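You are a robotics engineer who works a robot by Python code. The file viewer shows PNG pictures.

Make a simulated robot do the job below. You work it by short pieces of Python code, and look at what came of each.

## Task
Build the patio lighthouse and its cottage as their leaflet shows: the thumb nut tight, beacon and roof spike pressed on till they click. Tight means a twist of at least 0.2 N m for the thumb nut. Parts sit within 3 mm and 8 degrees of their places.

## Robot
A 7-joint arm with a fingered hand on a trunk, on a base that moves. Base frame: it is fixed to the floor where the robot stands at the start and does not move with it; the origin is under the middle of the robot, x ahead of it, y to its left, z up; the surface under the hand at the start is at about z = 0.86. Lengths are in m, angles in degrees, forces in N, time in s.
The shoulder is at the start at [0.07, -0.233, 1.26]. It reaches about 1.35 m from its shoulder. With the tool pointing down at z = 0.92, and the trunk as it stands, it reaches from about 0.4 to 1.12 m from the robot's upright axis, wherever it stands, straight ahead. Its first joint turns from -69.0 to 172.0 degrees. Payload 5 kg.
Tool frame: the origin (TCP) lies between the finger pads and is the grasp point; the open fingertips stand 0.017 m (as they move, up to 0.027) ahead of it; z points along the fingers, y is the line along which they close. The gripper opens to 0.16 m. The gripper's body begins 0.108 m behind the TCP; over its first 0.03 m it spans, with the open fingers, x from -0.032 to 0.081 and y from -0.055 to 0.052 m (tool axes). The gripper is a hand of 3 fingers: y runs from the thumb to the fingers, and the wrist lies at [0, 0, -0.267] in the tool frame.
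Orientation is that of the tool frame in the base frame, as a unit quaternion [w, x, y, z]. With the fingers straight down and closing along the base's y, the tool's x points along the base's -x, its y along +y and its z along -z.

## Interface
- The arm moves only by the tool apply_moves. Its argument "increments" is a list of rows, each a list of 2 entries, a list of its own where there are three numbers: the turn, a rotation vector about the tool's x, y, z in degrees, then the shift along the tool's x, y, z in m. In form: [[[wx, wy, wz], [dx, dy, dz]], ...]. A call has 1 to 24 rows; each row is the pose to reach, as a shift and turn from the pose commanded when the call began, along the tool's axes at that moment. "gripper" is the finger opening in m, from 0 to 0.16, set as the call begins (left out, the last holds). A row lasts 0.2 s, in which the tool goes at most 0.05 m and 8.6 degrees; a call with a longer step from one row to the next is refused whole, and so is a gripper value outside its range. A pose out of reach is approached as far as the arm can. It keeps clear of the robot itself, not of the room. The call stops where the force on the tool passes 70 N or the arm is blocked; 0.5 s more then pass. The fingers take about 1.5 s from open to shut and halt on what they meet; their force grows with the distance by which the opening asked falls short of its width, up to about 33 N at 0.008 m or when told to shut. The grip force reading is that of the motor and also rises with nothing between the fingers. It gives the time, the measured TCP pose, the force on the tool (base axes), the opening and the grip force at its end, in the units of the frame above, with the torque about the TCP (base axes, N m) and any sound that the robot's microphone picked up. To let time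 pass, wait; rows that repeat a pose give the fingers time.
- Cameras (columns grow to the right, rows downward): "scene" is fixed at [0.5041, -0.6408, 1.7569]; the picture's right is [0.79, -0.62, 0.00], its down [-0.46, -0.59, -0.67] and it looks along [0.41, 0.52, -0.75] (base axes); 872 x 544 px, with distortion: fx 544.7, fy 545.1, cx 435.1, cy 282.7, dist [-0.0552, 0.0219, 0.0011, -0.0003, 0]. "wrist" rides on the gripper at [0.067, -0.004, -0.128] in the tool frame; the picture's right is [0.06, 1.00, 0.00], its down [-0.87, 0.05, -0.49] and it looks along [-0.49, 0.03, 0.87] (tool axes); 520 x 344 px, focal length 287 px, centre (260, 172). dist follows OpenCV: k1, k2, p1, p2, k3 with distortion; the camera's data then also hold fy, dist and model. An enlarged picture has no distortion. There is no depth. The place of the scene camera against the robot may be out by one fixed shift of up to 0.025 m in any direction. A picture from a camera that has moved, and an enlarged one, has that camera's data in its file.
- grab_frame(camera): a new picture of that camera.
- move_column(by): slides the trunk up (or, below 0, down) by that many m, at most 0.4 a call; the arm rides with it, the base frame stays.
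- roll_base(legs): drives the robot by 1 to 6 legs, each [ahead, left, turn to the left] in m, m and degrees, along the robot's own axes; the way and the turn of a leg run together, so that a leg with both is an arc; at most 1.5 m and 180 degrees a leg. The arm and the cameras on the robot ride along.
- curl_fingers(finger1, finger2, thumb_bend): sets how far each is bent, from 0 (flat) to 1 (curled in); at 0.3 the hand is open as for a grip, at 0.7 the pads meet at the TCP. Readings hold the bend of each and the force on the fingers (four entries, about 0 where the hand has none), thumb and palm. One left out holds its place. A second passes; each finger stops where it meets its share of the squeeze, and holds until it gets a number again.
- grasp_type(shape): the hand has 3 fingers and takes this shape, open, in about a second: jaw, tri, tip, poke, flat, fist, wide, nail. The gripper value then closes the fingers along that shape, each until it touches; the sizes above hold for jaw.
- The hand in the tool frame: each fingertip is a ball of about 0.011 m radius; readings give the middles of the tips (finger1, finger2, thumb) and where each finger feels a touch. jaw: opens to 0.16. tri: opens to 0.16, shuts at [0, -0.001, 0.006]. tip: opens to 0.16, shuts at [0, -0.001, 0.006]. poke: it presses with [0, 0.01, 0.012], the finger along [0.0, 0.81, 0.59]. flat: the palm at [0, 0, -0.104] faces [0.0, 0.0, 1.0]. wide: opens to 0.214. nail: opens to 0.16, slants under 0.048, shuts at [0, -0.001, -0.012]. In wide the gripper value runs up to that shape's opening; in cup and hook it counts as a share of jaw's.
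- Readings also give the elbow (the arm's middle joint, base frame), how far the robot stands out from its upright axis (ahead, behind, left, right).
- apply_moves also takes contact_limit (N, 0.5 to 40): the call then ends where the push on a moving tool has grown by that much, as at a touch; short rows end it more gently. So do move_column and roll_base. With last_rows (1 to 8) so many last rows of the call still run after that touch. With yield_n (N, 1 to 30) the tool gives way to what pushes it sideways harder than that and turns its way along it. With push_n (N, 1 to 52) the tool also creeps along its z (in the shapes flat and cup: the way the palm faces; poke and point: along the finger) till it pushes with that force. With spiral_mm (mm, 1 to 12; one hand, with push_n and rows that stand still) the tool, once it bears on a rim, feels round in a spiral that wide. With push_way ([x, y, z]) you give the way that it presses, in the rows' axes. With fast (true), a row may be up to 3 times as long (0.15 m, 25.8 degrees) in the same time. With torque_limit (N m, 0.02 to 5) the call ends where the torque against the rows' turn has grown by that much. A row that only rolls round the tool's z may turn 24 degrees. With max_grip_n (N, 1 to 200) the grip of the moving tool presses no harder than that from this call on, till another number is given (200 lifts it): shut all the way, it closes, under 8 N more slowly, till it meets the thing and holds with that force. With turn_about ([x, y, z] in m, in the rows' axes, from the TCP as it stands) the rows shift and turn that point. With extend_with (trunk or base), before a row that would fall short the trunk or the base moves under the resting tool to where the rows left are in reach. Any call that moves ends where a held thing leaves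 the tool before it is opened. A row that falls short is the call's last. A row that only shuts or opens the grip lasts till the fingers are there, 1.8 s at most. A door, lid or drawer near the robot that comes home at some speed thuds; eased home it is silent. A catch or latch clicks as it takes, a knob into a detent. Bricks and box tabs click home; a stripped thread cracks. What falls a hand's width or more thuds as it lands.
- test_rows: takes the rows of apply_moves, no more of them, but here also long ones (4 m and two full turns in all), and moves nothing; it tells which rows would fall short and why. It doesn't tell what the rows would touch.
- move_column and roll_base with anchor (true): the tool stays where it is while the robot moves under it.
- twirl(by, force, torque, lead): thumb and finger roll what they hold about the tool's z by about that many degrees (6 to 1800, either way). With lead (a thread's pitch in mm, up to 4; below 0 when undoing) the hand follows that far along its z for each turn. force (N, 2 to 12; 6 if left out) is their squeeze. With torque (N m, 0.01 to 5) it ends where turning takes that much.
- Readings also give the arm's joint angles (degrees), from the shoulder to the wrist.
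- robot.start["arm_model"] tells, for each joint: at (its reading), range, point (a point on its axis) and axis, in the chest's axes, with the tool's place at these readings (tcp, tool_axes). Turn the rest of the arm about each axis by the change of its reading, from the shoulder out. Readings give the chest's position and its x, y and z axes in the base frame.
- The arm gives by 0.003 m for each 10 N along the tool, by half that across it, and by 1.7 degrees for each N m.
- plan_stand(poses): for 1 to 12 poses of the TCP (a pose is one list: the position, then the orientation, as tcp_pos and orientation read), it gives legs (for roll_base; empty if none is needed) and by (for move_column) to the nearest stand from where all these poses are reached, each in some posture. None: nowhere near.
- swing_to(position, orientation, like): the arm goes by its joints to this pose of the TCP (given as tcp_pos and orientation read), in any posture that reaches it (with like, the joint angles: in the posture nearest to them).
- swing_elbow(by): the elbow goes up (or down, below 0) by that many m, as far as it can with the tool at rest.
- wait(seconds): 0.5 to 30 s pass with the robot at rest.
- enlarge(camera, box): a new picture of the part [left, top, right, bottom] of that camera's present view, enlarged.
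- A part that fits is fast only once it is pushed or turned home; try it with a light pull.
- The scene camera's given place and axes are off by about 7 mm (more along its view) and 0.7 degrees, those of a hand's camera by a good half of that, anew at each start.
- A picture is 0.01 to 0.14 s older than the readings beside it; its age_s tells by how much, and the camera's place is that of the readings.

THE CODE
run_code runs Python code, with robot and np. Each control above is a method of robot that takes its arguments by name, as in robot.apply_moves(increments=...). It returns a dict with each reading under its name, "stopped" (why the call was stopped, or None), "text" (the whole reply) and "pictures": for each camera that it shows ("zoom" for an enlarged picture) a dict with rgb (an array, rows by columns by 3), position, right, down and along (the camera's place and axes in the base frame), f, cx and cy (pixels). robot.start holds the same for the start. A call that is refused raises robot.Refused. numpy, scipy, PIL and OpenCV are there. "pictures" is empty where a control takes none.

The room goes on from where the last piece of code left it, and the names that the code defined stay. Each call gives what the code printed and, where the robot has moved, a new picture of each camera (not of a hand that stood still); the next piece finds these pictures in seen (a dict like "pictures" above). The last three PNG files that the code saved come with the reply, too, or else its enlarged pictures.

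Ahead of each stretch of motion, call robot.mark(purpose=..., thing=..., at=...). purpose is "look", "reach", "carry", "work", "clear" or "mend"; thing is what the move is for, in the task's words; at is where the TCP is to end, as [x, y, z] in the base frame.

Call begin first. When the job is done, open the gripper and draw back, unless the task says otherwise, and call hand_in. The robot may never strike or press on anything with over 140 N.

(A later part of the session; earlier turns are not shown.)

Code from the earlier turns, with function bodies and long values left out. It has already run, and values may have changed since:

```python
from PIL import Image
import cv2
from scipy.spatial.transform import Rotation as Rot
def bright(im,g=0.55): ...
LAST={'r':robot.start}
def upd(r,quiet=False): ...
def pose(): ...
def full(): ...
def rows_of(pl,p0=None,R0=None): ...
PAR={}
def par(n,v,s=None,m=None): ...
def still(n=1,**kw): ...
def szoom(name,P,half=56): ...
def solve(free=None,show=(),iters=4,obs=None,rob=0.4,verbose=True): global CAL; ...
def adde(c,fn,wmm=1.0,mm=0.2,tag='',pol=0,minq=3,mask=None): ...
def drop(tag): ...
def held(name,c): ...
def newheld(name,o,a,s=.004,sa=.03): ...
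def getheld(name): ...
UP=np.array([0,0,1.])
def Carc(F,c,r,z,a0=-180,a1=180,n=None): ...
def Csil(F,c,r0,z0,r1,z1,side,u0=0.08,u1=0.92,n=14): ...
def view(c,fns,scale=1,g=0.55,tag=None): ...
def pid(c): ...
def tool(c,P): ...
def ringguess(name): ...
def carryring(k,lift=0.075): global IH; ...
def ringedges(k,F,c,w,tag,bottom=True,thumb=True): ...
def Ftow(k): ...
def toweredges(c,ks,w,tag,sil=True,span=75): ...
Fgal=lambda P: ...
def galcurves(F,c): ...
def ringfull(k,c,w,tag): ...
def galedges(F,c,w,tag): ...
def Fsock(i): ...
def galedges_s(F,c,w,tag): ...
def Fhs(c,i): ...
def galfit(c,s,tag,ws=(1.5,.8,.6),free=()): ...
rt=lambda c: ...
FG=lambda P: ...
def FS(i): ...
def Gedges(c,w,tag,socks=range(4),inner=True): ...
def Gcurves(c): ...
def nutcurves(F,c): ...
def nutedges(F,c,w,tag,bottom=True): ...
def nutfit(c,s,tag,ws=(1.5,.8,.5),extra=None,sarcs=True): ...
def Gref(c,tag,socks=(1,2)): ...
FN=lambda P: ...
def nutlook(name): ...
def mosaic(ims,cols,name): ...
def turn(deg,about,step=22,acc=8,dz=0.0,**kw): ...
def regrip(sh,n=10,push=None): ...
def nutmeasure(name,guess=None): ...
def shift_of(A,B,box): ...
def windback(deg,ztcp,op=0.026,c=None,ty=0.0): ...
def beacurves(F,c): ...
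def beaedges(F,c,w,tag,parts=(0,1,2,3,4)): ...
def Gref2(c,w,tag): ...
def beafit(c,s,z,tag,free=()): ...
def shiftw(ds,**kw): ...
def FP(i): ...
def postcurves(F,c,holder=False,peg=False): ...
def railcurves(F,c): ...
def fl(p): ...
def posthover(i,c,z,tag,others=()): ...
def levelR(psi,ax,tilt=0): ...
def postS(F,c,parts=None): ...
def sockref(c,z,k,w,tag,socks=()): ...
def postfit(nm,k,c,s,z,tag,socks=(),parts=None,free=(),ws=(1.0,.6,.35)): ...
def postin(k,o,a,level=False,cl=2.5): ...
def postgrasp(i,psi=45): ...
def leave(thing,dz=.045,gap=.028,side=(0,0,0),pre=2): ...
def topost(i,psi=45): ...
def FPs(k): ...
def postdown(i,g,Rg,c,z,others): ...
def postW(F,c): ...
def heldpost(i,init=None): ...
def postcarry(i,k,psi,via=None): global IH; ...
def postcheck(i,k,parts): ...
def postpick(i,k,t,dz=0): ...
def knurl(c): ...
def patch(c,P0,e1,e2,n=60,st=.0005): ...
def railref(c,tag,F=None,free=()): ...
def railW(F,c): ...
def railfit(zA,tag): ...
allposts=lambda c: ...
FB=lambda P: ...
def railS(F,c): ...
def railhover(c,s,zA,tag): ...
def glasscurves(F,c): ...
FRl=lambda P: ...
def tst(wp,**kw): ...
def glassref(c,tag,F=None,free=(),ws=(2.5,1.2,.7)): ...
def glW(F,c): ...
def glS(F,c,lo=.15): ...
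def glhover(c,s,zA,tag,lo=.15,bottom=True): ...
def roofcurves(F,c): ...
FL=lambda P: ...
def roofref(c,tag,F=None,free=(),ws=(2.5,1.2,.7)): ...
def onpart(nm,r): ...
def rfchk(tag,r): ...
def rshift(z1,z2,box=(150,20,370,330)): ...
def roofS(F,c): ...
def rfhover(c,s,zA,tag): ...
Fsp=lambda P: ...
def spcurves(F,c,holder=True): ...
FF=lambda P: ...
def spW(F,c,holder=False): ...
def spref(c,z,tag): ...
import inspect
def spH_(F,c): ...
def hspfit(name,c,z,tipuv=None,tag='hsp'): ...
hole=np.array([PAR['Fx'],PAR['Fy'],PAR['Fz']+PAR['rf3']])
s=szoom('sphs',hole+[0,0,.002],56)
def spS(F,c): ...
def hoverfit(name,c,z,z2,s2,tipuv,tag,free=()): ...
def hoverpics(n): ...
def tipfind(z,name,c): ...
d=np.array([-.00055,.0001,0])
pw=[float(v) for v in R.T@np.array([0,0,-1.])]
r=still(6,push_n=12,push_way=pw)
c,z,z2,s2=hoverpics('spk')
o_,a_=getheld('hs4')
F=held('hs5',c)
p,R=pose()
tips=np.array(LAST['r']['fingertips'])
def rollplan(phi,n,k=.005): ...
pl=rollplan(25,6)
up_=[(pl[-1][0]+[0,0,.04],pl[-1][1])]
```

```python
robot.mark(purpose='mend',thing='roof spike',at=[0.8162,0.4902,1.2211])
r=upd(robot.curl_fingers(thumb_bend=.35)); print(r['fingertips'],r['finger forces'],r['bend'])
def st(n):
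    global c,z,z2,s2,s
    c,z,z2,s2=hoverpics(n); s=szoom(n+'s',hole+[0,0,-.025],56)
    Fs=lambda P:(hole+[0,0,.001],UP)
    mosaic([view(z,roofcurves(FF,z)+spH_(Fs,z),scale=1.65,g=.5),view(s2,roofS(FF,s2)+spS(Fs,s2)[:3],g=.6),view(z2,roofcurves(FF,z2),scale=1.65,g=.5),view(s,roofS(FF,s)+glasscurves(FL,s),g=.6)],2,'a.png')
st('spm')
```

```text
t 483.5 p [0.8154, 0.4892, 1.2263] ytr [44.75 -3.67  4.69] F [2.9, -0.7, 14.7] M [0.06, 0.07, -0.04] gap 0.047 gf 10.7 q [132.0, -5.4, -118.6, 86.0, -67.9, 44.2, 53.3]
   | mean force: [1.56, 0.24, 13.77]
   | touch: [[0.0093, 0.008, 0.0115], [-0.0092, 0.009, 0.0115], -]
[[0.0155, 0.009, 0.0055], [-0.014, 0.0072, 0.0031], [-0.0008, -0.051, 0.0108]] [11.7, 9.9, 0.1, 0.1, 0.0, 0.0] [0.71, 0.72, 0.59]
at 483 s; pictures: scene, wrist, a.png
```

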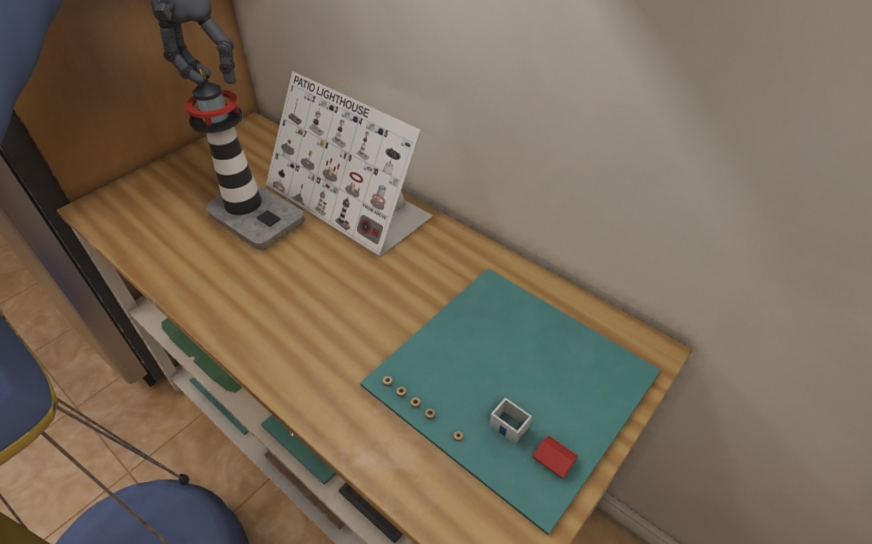

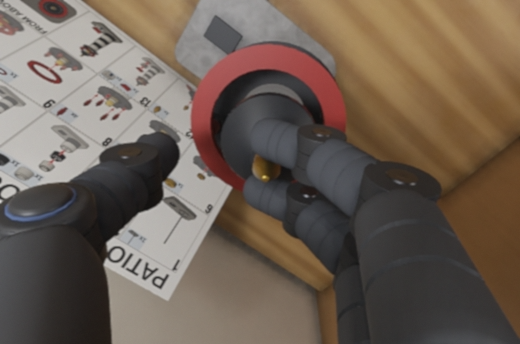

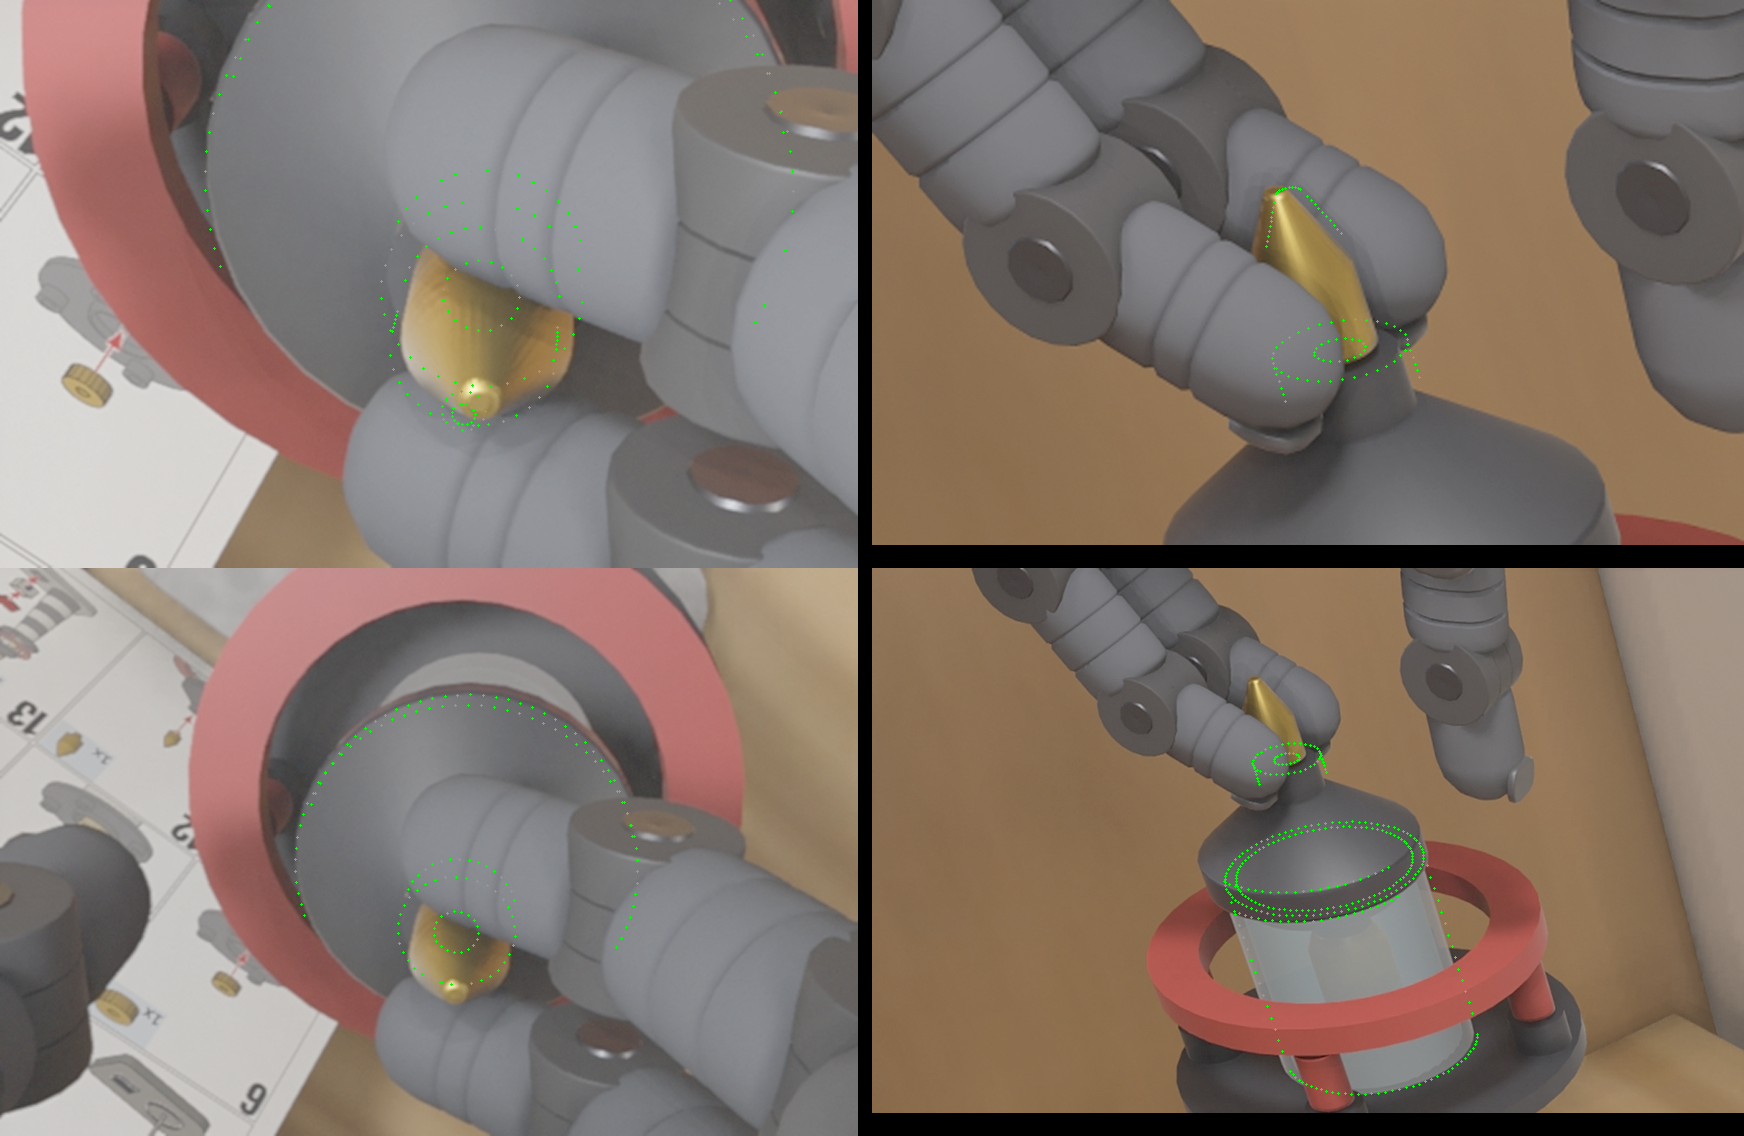

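```python
def rollplan(phi,n,k=.005,Ct=(0,.0065,.004)):
    p,R=pose(); C=p+R@np.array(Ct)
    e=R[:,0]*[1,1,0]; e/=np.linalg.norm(e); yh=np.cross(e,UP); yh*=np.sign(yh@R[:,1])
    pl=[]
    for f in phi*np.array(n):
        D=Rot.from_rotvec(-np.radians(f)*e).as_matrix(); pl.append((C-k*np.radians(f)*yh+D@(p-C),D@R))
    return pl
pl=rollplan(13,[.08,.25,.45,.65,.82,.95,1]); p,R=pose()
r=upd(robot.apply_moves(increments=rows_of(pl),push_n=11,push_way=[float(v) for v in R.T@-UP])); print(r['fingertips'],r['finger forces'],r['bend'])
st('spn')
```

```text
t 485.1 p [0.817, 0.4889, 1.2254] ytr [44.55 -3.49 -8.12] F [2.3, -2.4, 11.2] M [-0.03, 0.05, 0.0] gap 0.0491 gf 10.5 q [127.4, 2.0, -114.6, 86.8, -63.6, 46.1, 53.6]
   | touch: [[0.0089, 0.0091, 0.0121], [-0.0086, 0.0102, 0.0122], -]
[[0.015, 0.01, 0.0046], [-0.0145, 0.0091, 0.0042], [0.0001, -0.0518, 0.0108]] [11.2, 8.3, 0.0, 0.1, 0.1, 0.0] [0.7, 0.71, 0.59]
at 485 s; pictures: scene, wrist, a.png
```

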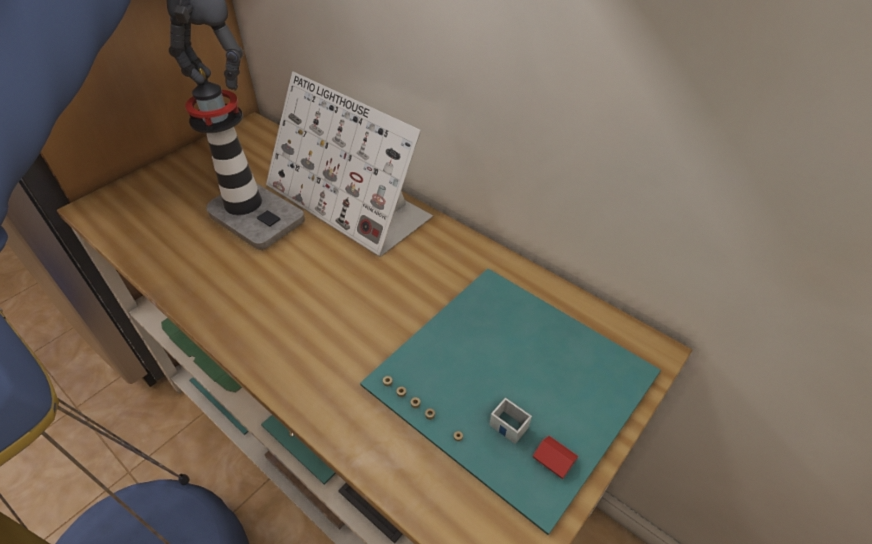

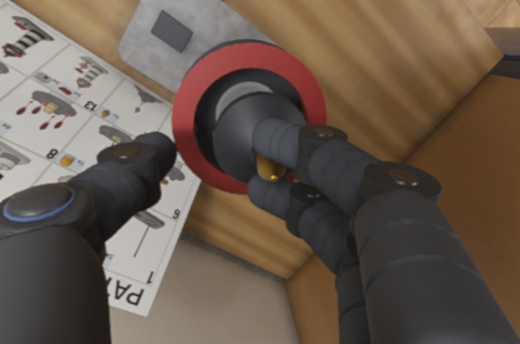

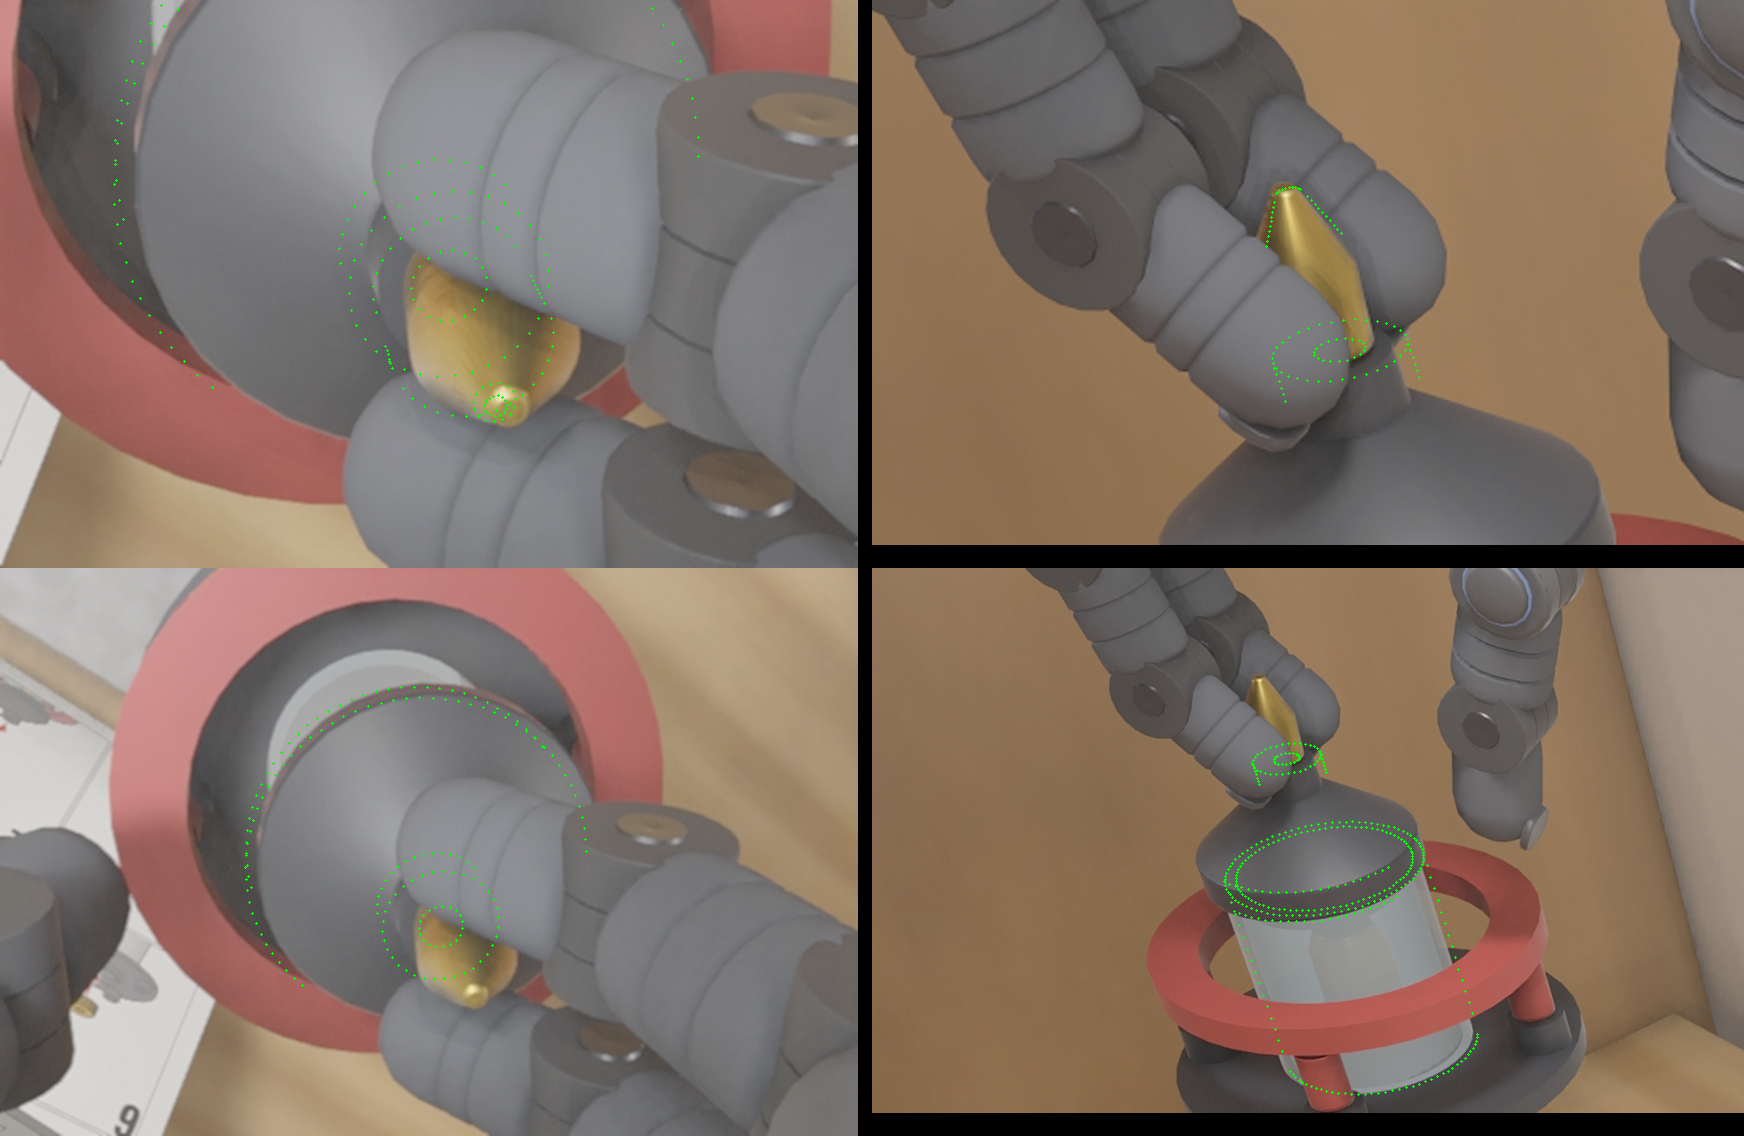

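```python
p,R=pose(); yh=R[:,1]*[1,1,0]; yh/=np.linalg.norm(yh)
fr=[.08,.25,.45,.65,.82,.95,1]; pl=rollplan(12.5,fr,k=.009,Ct=(0,.009,.0045)); pl=[(q-yh*.002*min(1,2.5*f),Q) for (q,Q),f in zip(pl,fr)]
r=upd(robot.apply_moves(increments=rows_of(pl+[pl[-1]]),push_n=8,push_way=[float(v) for v in R.T@-UP])); print(r['fingertips'],r['finger forces'],r['bend'])
st('spo')
```

```text
t 487.2 p [0.8197, 0.485, 1.2238] ytr [ 44.5   -3.97 -21.05] F [2.0, -1.5, 6.5] M [0.05, -0.02, 0.02] gap 0.0836 gf 6.2 q [121.9, 8.5, -110.7, 86.8, -59.4, 49.1, 53.3]
   | touch: [[0.009, 0.0118, 0.0109], [-0.0079, 0.0123, 0.0127], -]
[[0.016, 0.012, 0.0073], [-0.015, 0.0113, 0.0064], [0.0, -0.0851, 0.0053]] [6.3, 7.5, 0.0, 0.0, 0.0, 0.1] [0.69, 0.7, 0.36]
at 487 s; pictures: scene, wrist, a.png
```

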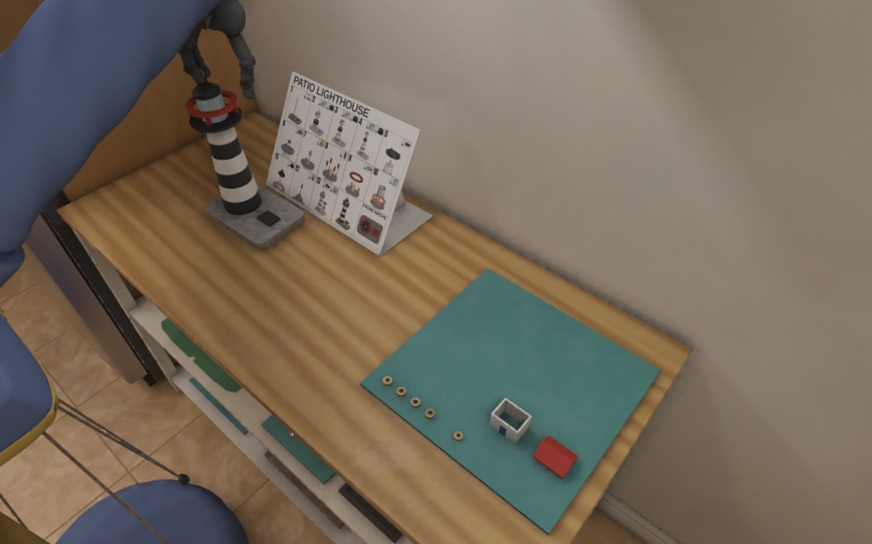

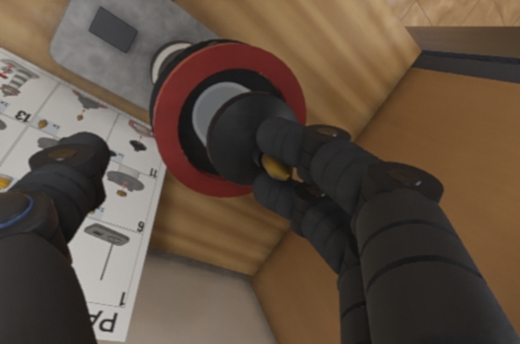

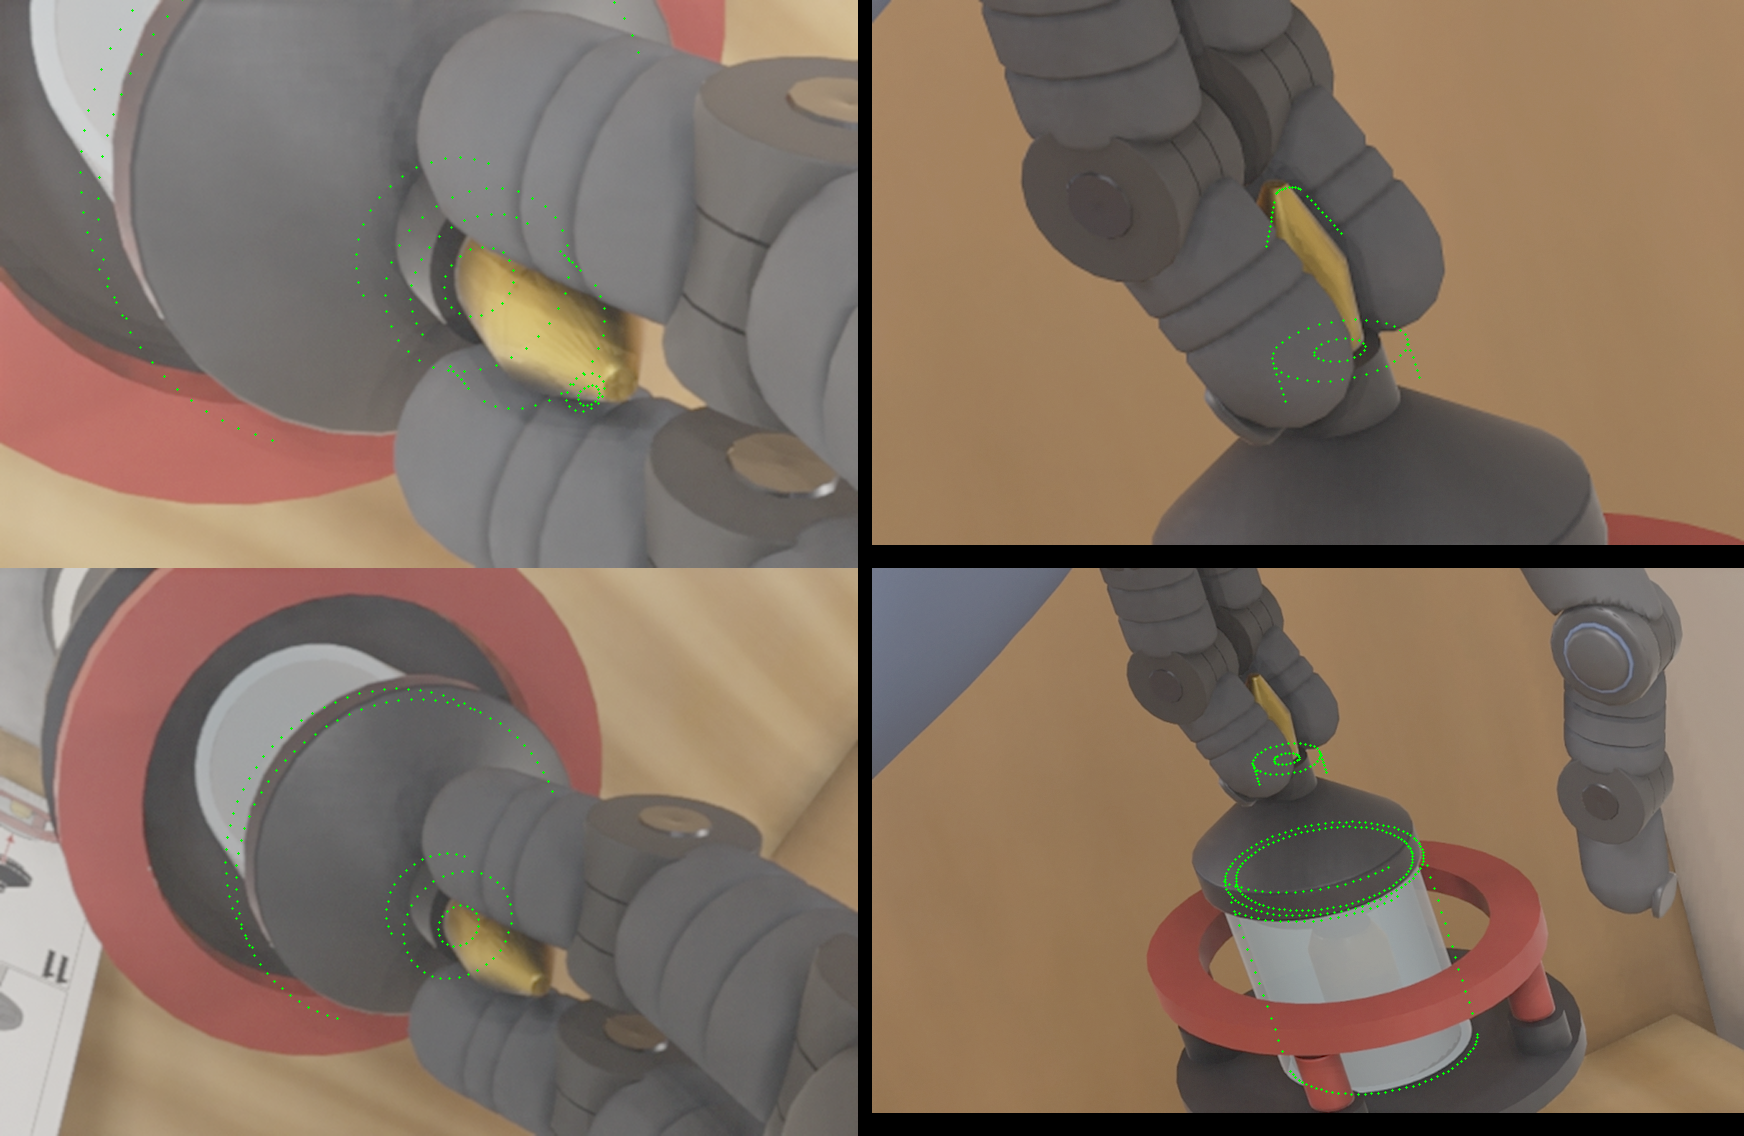

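```python
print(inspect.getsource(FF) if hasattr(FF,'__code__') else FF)
def tiltF(name,o,a=(0,0),s=.004,sa=.05):
    for k,v in zip('xyz',o): par(name+k,v,s)
    par(name+'a',a[0],sa); par(name+'b',a[1],sa)
    def F(P):
        a=np.array([P[name+'a'],P[name+'b'],1.]); return np.array([P[name+k] for k in 'xyz']),a/np.linalg.norm(a)
    return F
def rooffit(name,o,a=(0,0),ws=(1.5,.8,.4)):
    F=tiltF(name,o,a)
    for w in ws:
        drop(name)
        adde(z2,Carc(FRl,z2,'railR','railh',60,120),w,tag=name+'q0'); adde(z2,Carc(FRl,z2,'railR','railh',-110,-20),w,tag=name+'q1'); adde(z2,Carc(FRl,z2,'railr','railh',-100,90),w,tag=name+'q2')
        adde(z2,Carc(F,z2,'rfR','rf0',-50,55),w,tag=name+'w0',minq=2); adde(z2,Carc(F,z2,'rfR','rf1',75,125),w,tag=name+'w1',minq=2)
        adde(s,Carc(F,s,'rfR','rf0',-70,70),w,tag=name+'s0',minq=2)
        for sd in (1,-1):
            adde(s,Csil(F,s,'rfR','rf0','rfR','rf1',sd,n=8),w,tag=name+'s1',minq=2); adde(s,Csil(F,s,'rfR','rf1','rfb','rf2',sd,.1,.6,n=8),w,tag=name+'s2',minq=2)
        adde(s2,Csil(F,s2,'rfb','rf2','rfb','rf3',-1 if False else 1,.2,.8,n=6),w,tag=name+'s3',minq=2)
        solve(free=[name,pid(c)],show=[name,pid(c)] if w==ws[-1] else (),verbose=w==ws[-1])
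    o,a=F(PAR); top=o+a*PAR['rf3']; p,R=pose(); print('boss top - hole (mm)',((top-hole)*1e3).round(1),'tilt',np.degrees(np.arccos(a[2])).round(1))
    mosaic([view(z2,roofcurves(F,z2)+railcurves(FRl,z2),scale=1.65,g=.5),view(s,roofS(F,s),g=.6),view(z,roofcurves(F,z),scale=1.65,g=.5),view(s2,roofS(F,s2),g=.6)],2,'a.png')
    return F,top
F1,top=rooffit('Ta',(PAR['Fx']-.0018,PAR['Fy']+.0015,PAR['Fz']+.0005),(-.02,.02))
```

```text
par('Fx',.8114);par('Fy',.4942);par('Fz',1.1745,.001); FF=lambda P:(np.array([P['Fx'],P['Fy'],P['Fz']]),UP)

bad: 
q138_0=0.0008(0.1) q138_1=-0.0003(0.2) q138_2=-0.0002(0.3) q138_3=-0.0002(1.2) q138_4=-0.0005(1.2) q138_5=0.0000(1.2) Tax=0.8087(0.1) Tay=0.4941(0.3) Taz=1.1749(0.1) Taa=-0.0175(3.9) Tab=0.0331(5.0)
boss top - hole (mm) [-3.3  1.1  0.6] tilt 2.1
at 487 s; pictures: a.png
```

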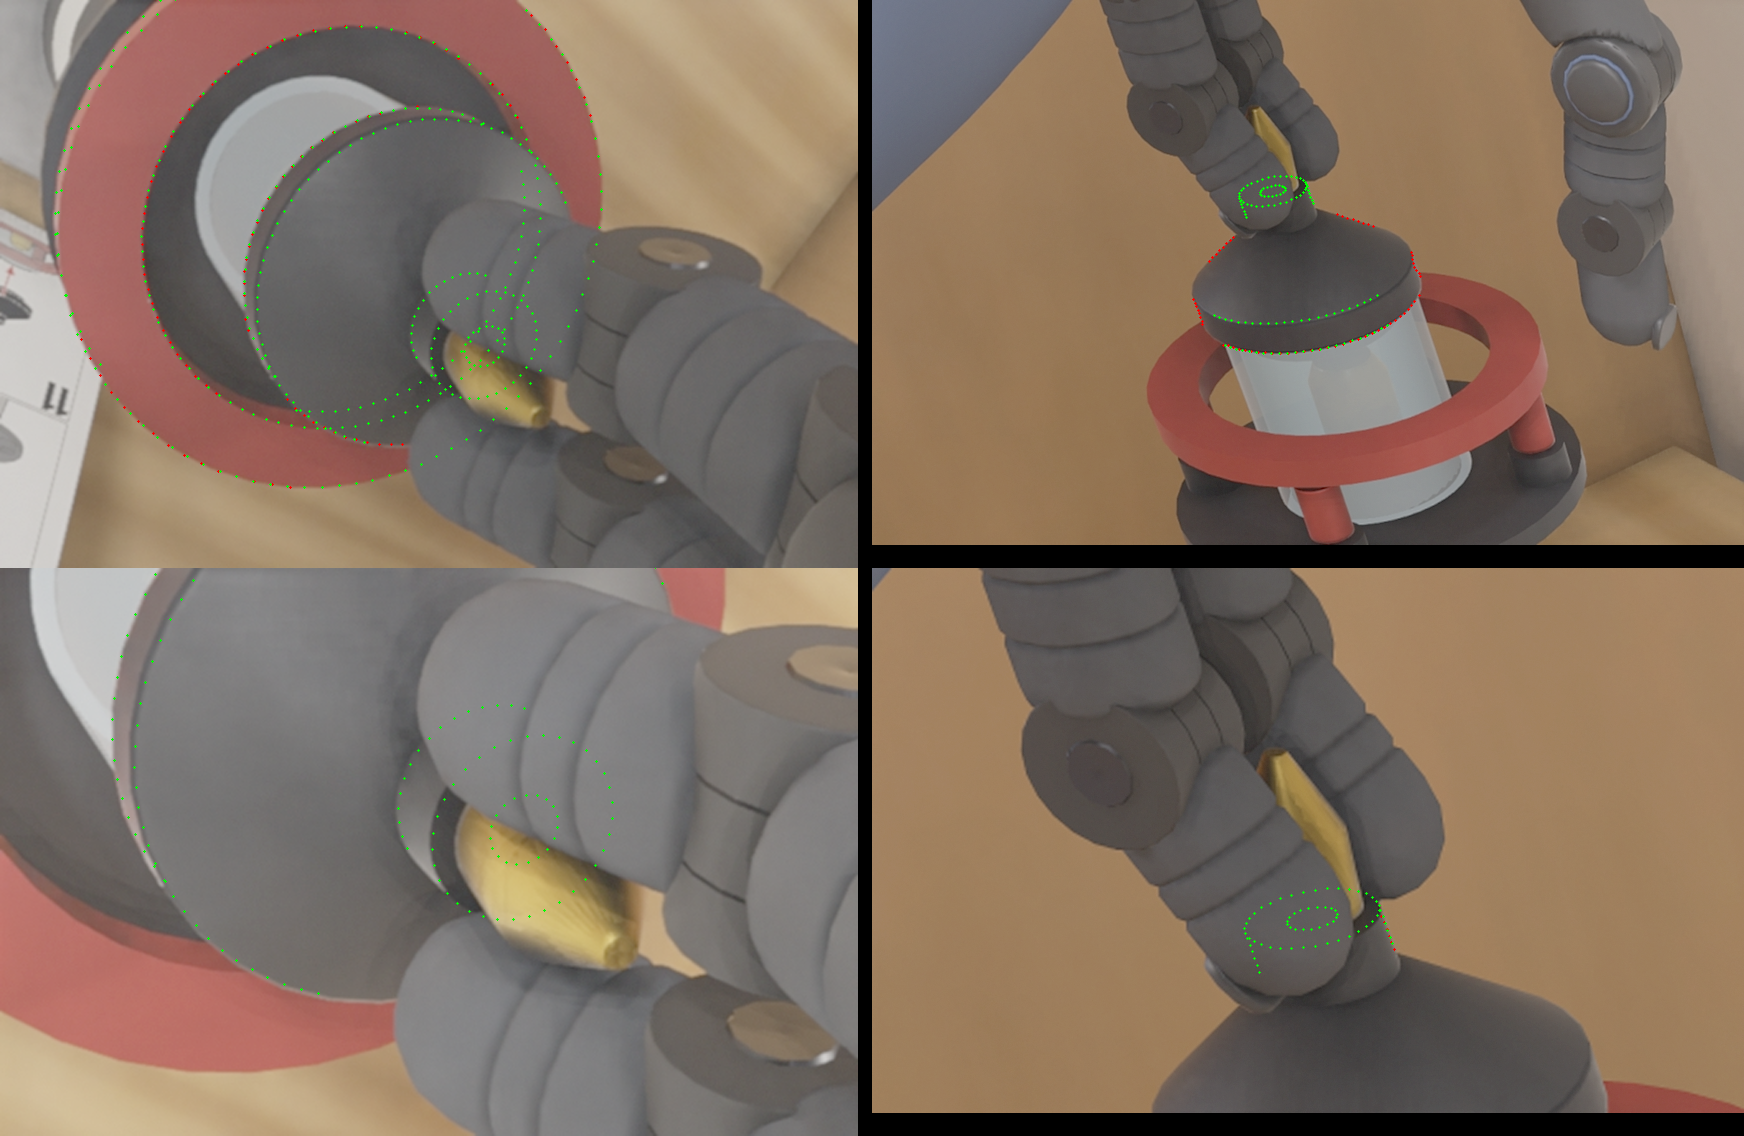

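```python
r=shiftw([[.0012,-.0008,0],[.0026,-.0017,.0003],[.0035,-.0023,.0009],[.0035,-.0023,.0009],[.0035,-.0023,.0009]]); print(r['fingertips'],r['finger forces'],r['bend'])
st('spp'); F1,top=rooffit('Tb',(PAR['Fx'],PAR['Fy']-.0005,PAR['Fz']),(0,0))
```

```text
t 488.3 p [0.823, 0.4836, 1.2218] ytr [ 44.48  -4.08 -21.09] F [-0.5, -1.0, 5.3] M [0.03, 0.04, -0.01] gap 0.0845 gf 5.1 q [121.9, 8.5, -111.0, 86.4, -59.5, 49.4, 52.8]
   | mean force: [0.01, -0.64, 4.73]
   | touch: [[0.0089, 0.012, 0.0118], [-0.0079, 0.0128, 0.013], -]
[[0.0154, 0.013, 0.007], [-0.0157, 0.0133, 0.0063], [0.0, -0.0851, 0.0053]] [6.4, 5.2, 0.0, 0.0, 0.0, 0.0] [0.69, 0.69, 0.36]
bad: 
q139_0=0.0006(0.1) q139_1=-0.0003(0.2) q139_2=0.0006(0.3) q139_3=-0.0000(1.2) q139_4=-0.0004(1.2) q139_5=0.0000(1.2) Tbx=0.8099(0.1) Tby=0.4935(0.3) Tbz=1.1744(0.1) Tba=0.0049(4.0) Tbb=0.0227(5.0)
boss top - hole (mm) [-1.2  0.1  0.1] tilt 1.3
at 488 s; pictures: scene, wrist, a.png
```

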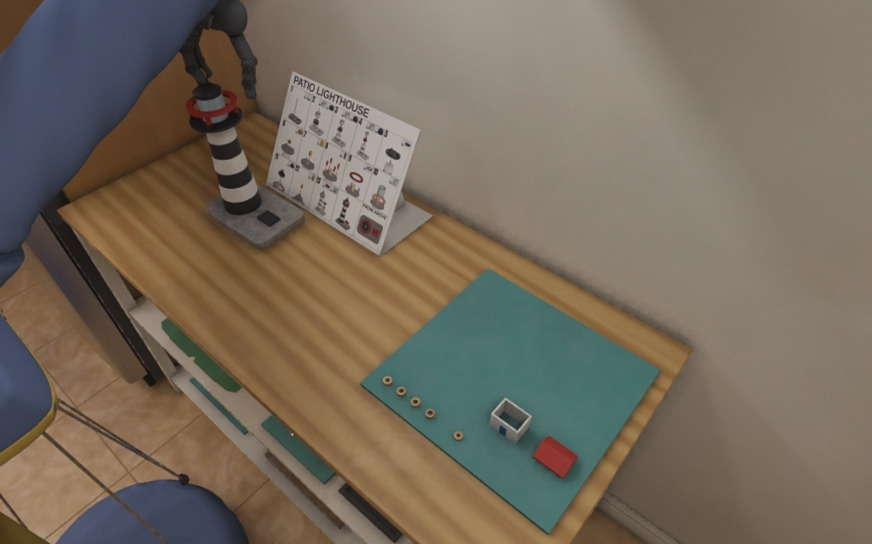

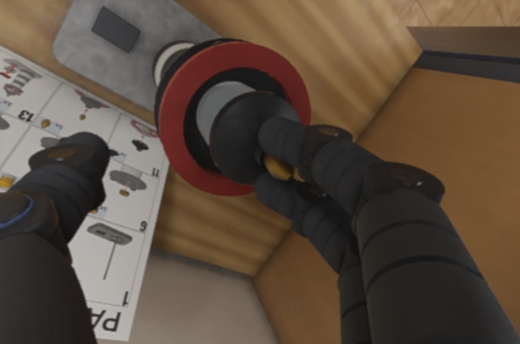

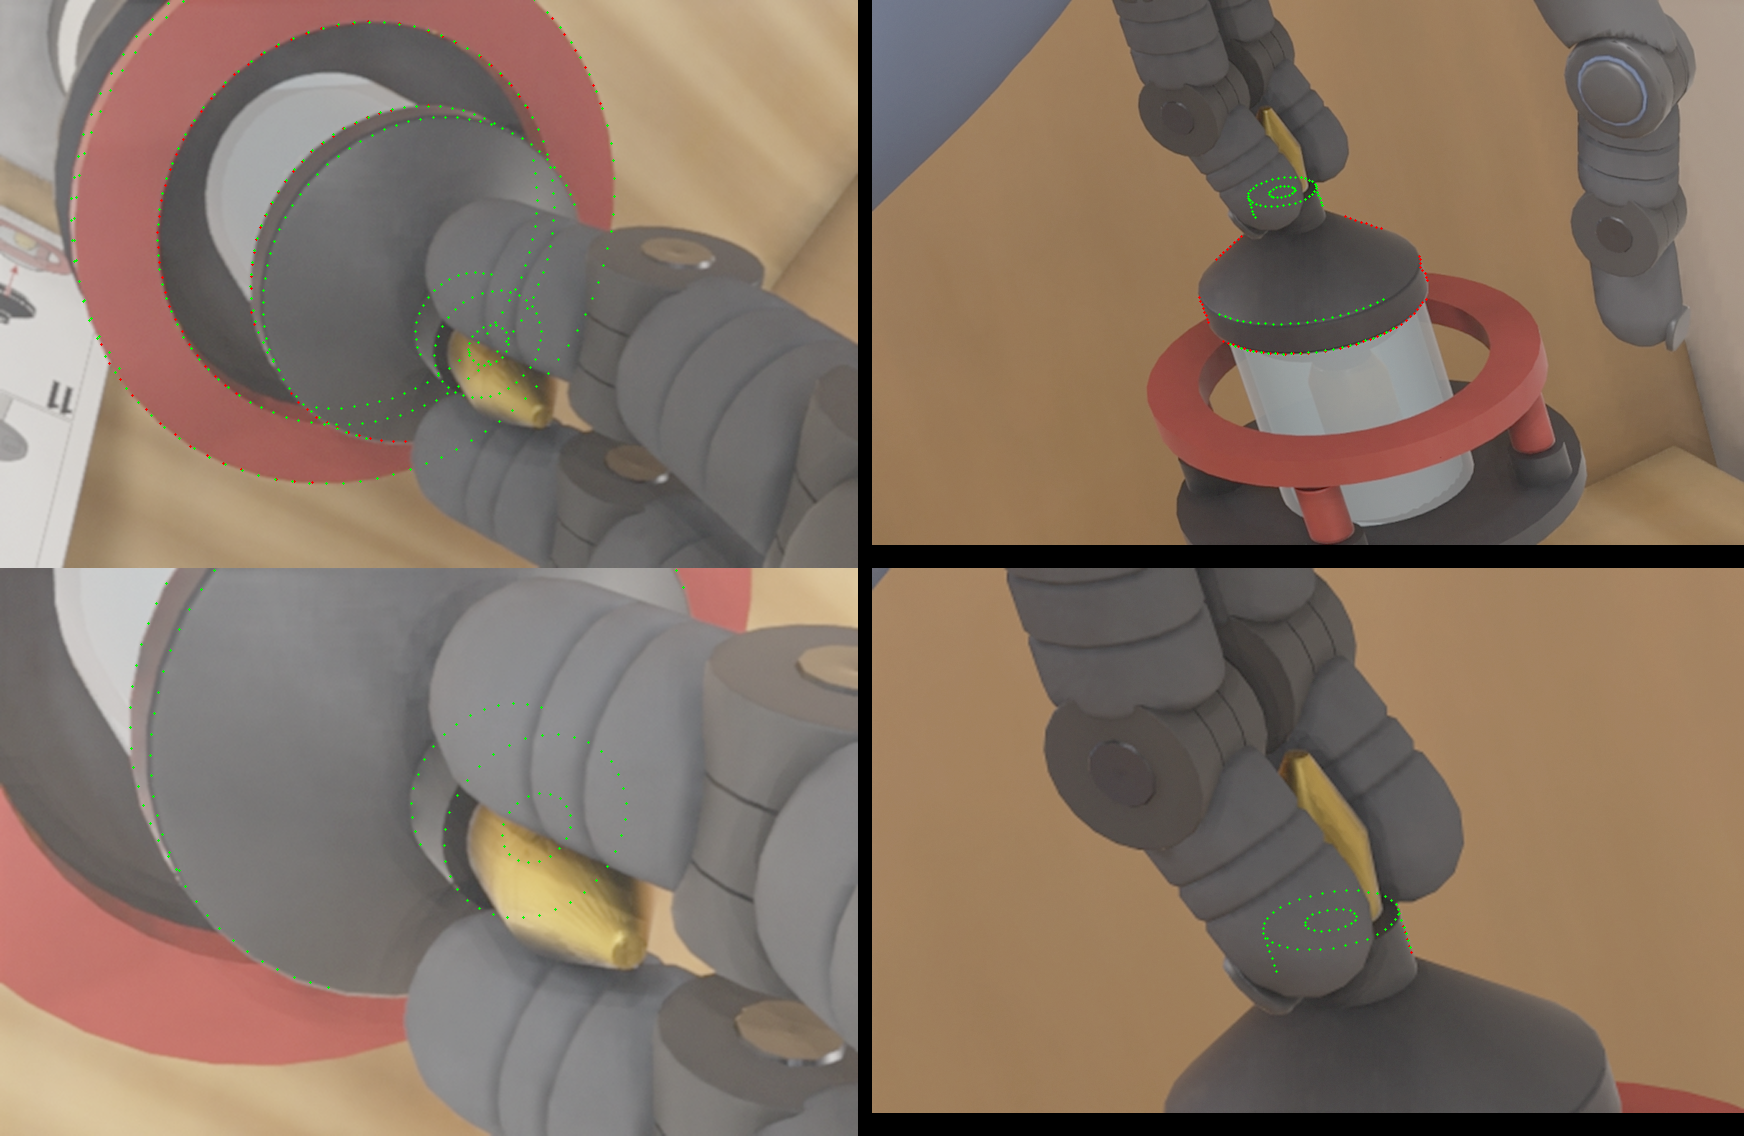

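```python
r=upd(robot.curl_fingers(finger1=.684,finger2=.713)); print(r['fingertips'],r['finger forces'],r['bend'])
st('spq'); F1,top=rooffit('Tc',F1(PAR)[0],(0,0))
```

```text
t 489.6 p [0.8229, 0.4838, 1.2218] ytr [ 44.5   -3.97 -21.05] F [0.1, -0.4, 1.4] M [0.02, 0.03, 0.0] gap 0.0893 gf 1.7 q [121.9, 8.6, -111.0, 86.6, -59.5, 49.2, 52.9]
   | mean force: [-0.01, -0.26, 1.56]
   | touch: [[0.0095, 0.0151, 0.0104], [-0.0062, 0.0122, 0.0068], -]
[[0.0152, 0.0153, 0.007], [-0.0149, 0.0092, 0.0049], [-0.0005, -0.0878, 0.0044]] [2.2, 1.4, 0.1, 0.0, 0.1, 0.1] [0.68, 0.71, 0.36]
bad: 
q140_0=0.0004(0.1) q140_1=-0.0008(0.2) q140_2=-0.0001(0.3) q140_3=-0.0003(1.2) q140_4=-0.0004(1.2) q140_5=0.0001(1.2) Tcx=0.8098(0.1) Tcy=0.4941(0.3) Tcz=1.1744(0.1) Tca=0.0019(3.9) Tcb=0.0238(5.0)
boss top - hole (mm) [-1.5  0.7  0.1] tilt 1.4
at 490 s; pictures: scene, wrist, a.png
```

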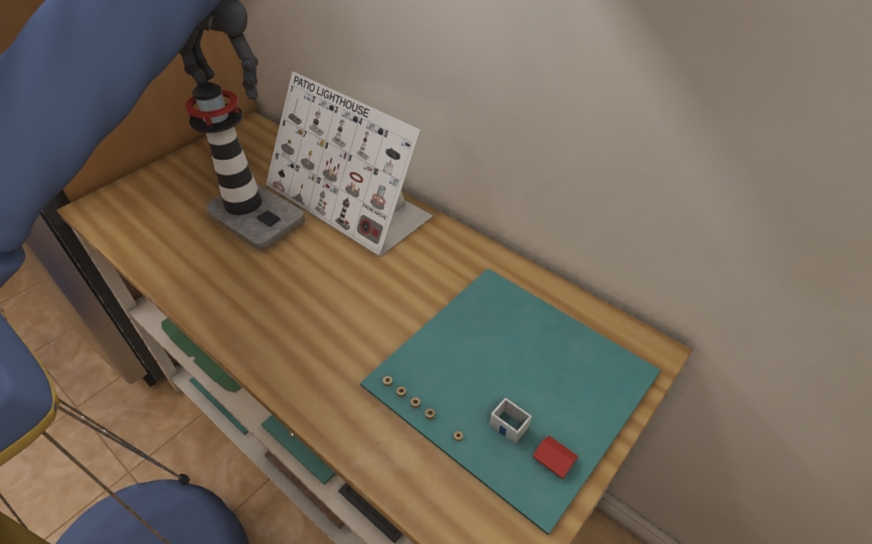

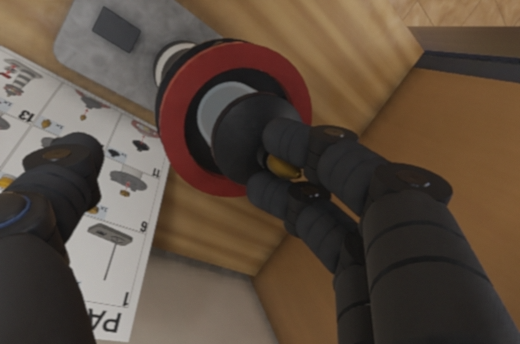

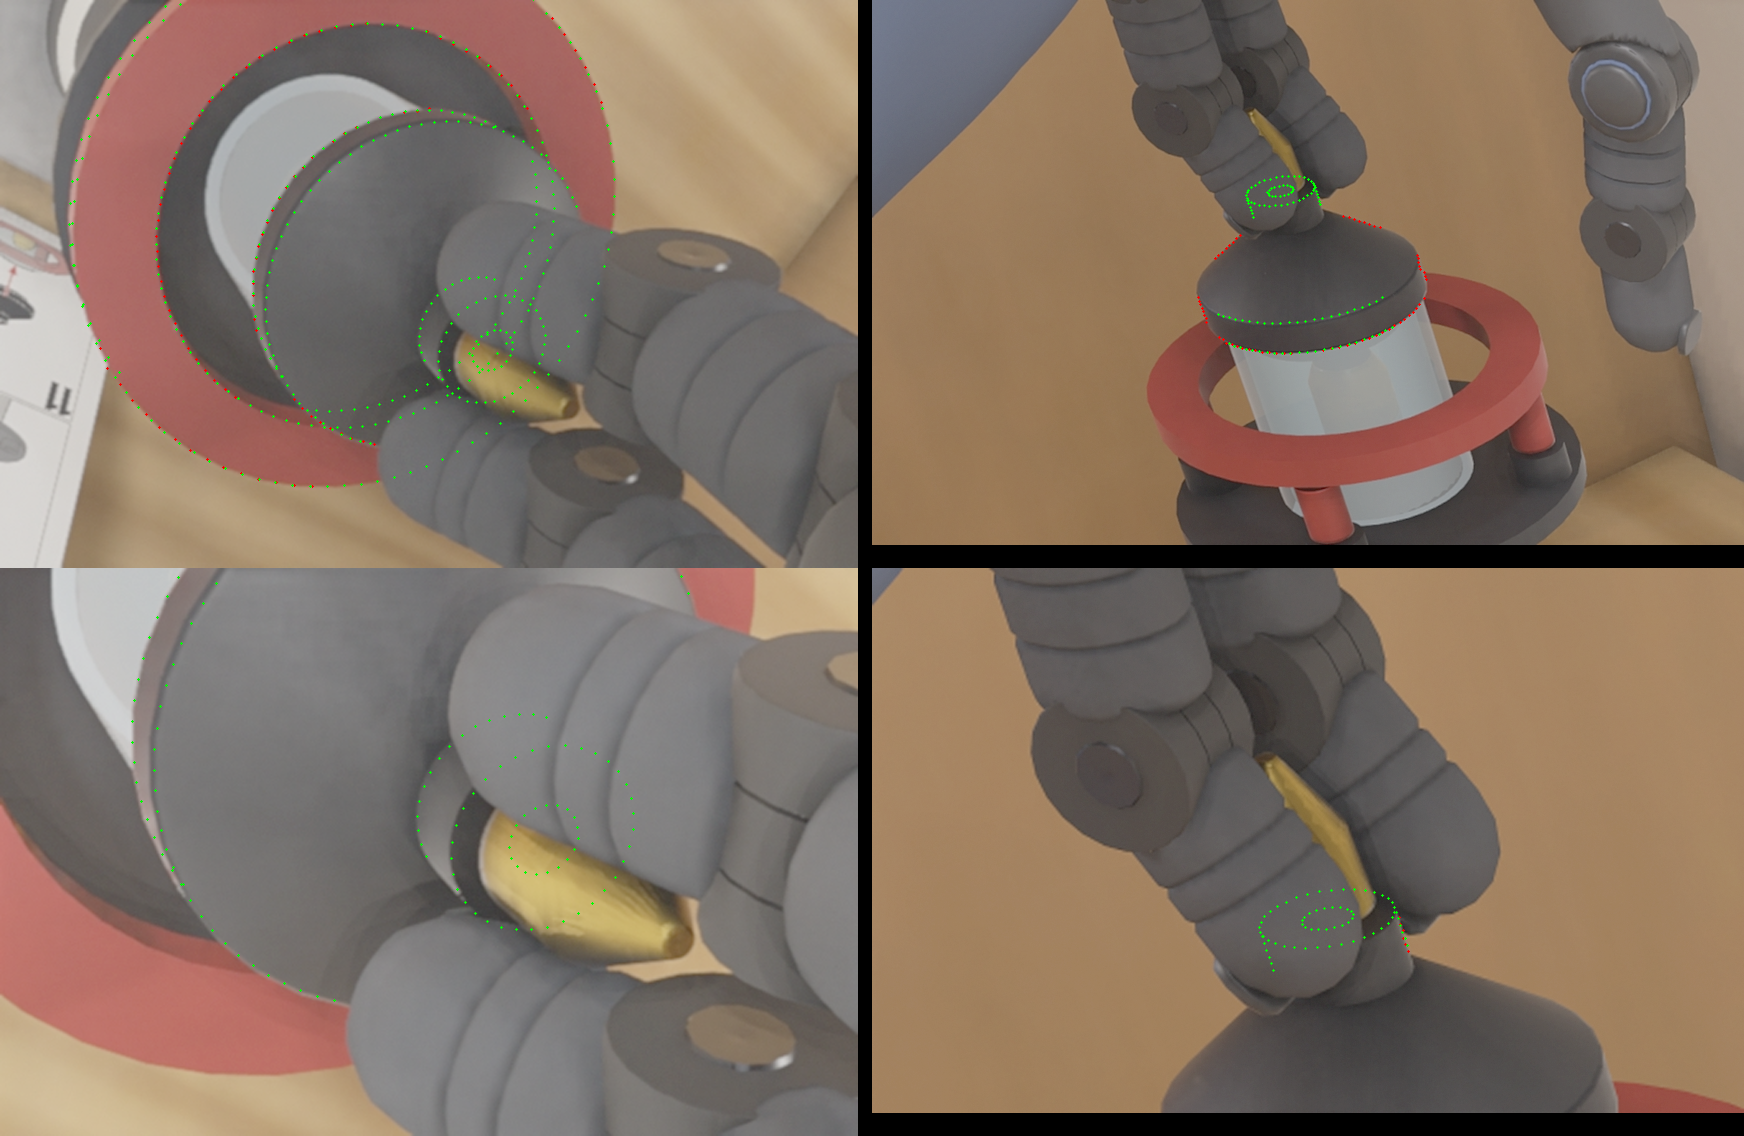

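```python
def rel():
    p,R=tool(c,PAR); e=R[:,0]*[1,1,0]; e/=np.linalg.norm(e); yh=np.cross(e,UP); yh*=np.sign(yh@R[:,1]); B=np.array([e,yh,UP])
    for t in LAST['r']['fingertips'][:2]: print('ball',(B@(p+R@np.array(t)-top)*1e3).round(1))
    for t in (LAST['r'].get('touch') or [])[:2]:
        if t is not None and len(np.atleast_1d(t))==3: print('touch',(B@(p+R@np.array(t,float)-top)*1e3).round(1))
    return B
B=rel()
def spW2(F,c): return [Carc(F,c,'spr',0,-20,80,n=16),Csil(F,c,'spr',0,'spr','sp1',1,.1,.9,n=6),Csil(F,c,'spr','sp1','spt','spH',1,.1,.9,n=8),Csil(F,c,'spr','sp1','spt','spH',-1,.4,.9,n=8),Carc(F,c,'spt','spH',n=16)]
Fq=tiltF('Sq',top+[0,0,.001],(-.1,.1),s=.001,sa=.1)
mosaic([view(z,spW2(Fq,z),scale=3,g=.5)[300:900,700:1400],cv2.resize(view(s2,spcurves(Fq,s2,False),g=.6)[130:430,300:650],None,fx=2,fy=2)],2,'a.png')
```

```text
ball [14.7 -0.7  8.4]
ball [-15.3  -7.1   6.1]
touch [9.3 0.4 4.8]
touch [-6.5 -3.6  6. ]
at 490 s; pictures: a.png
```

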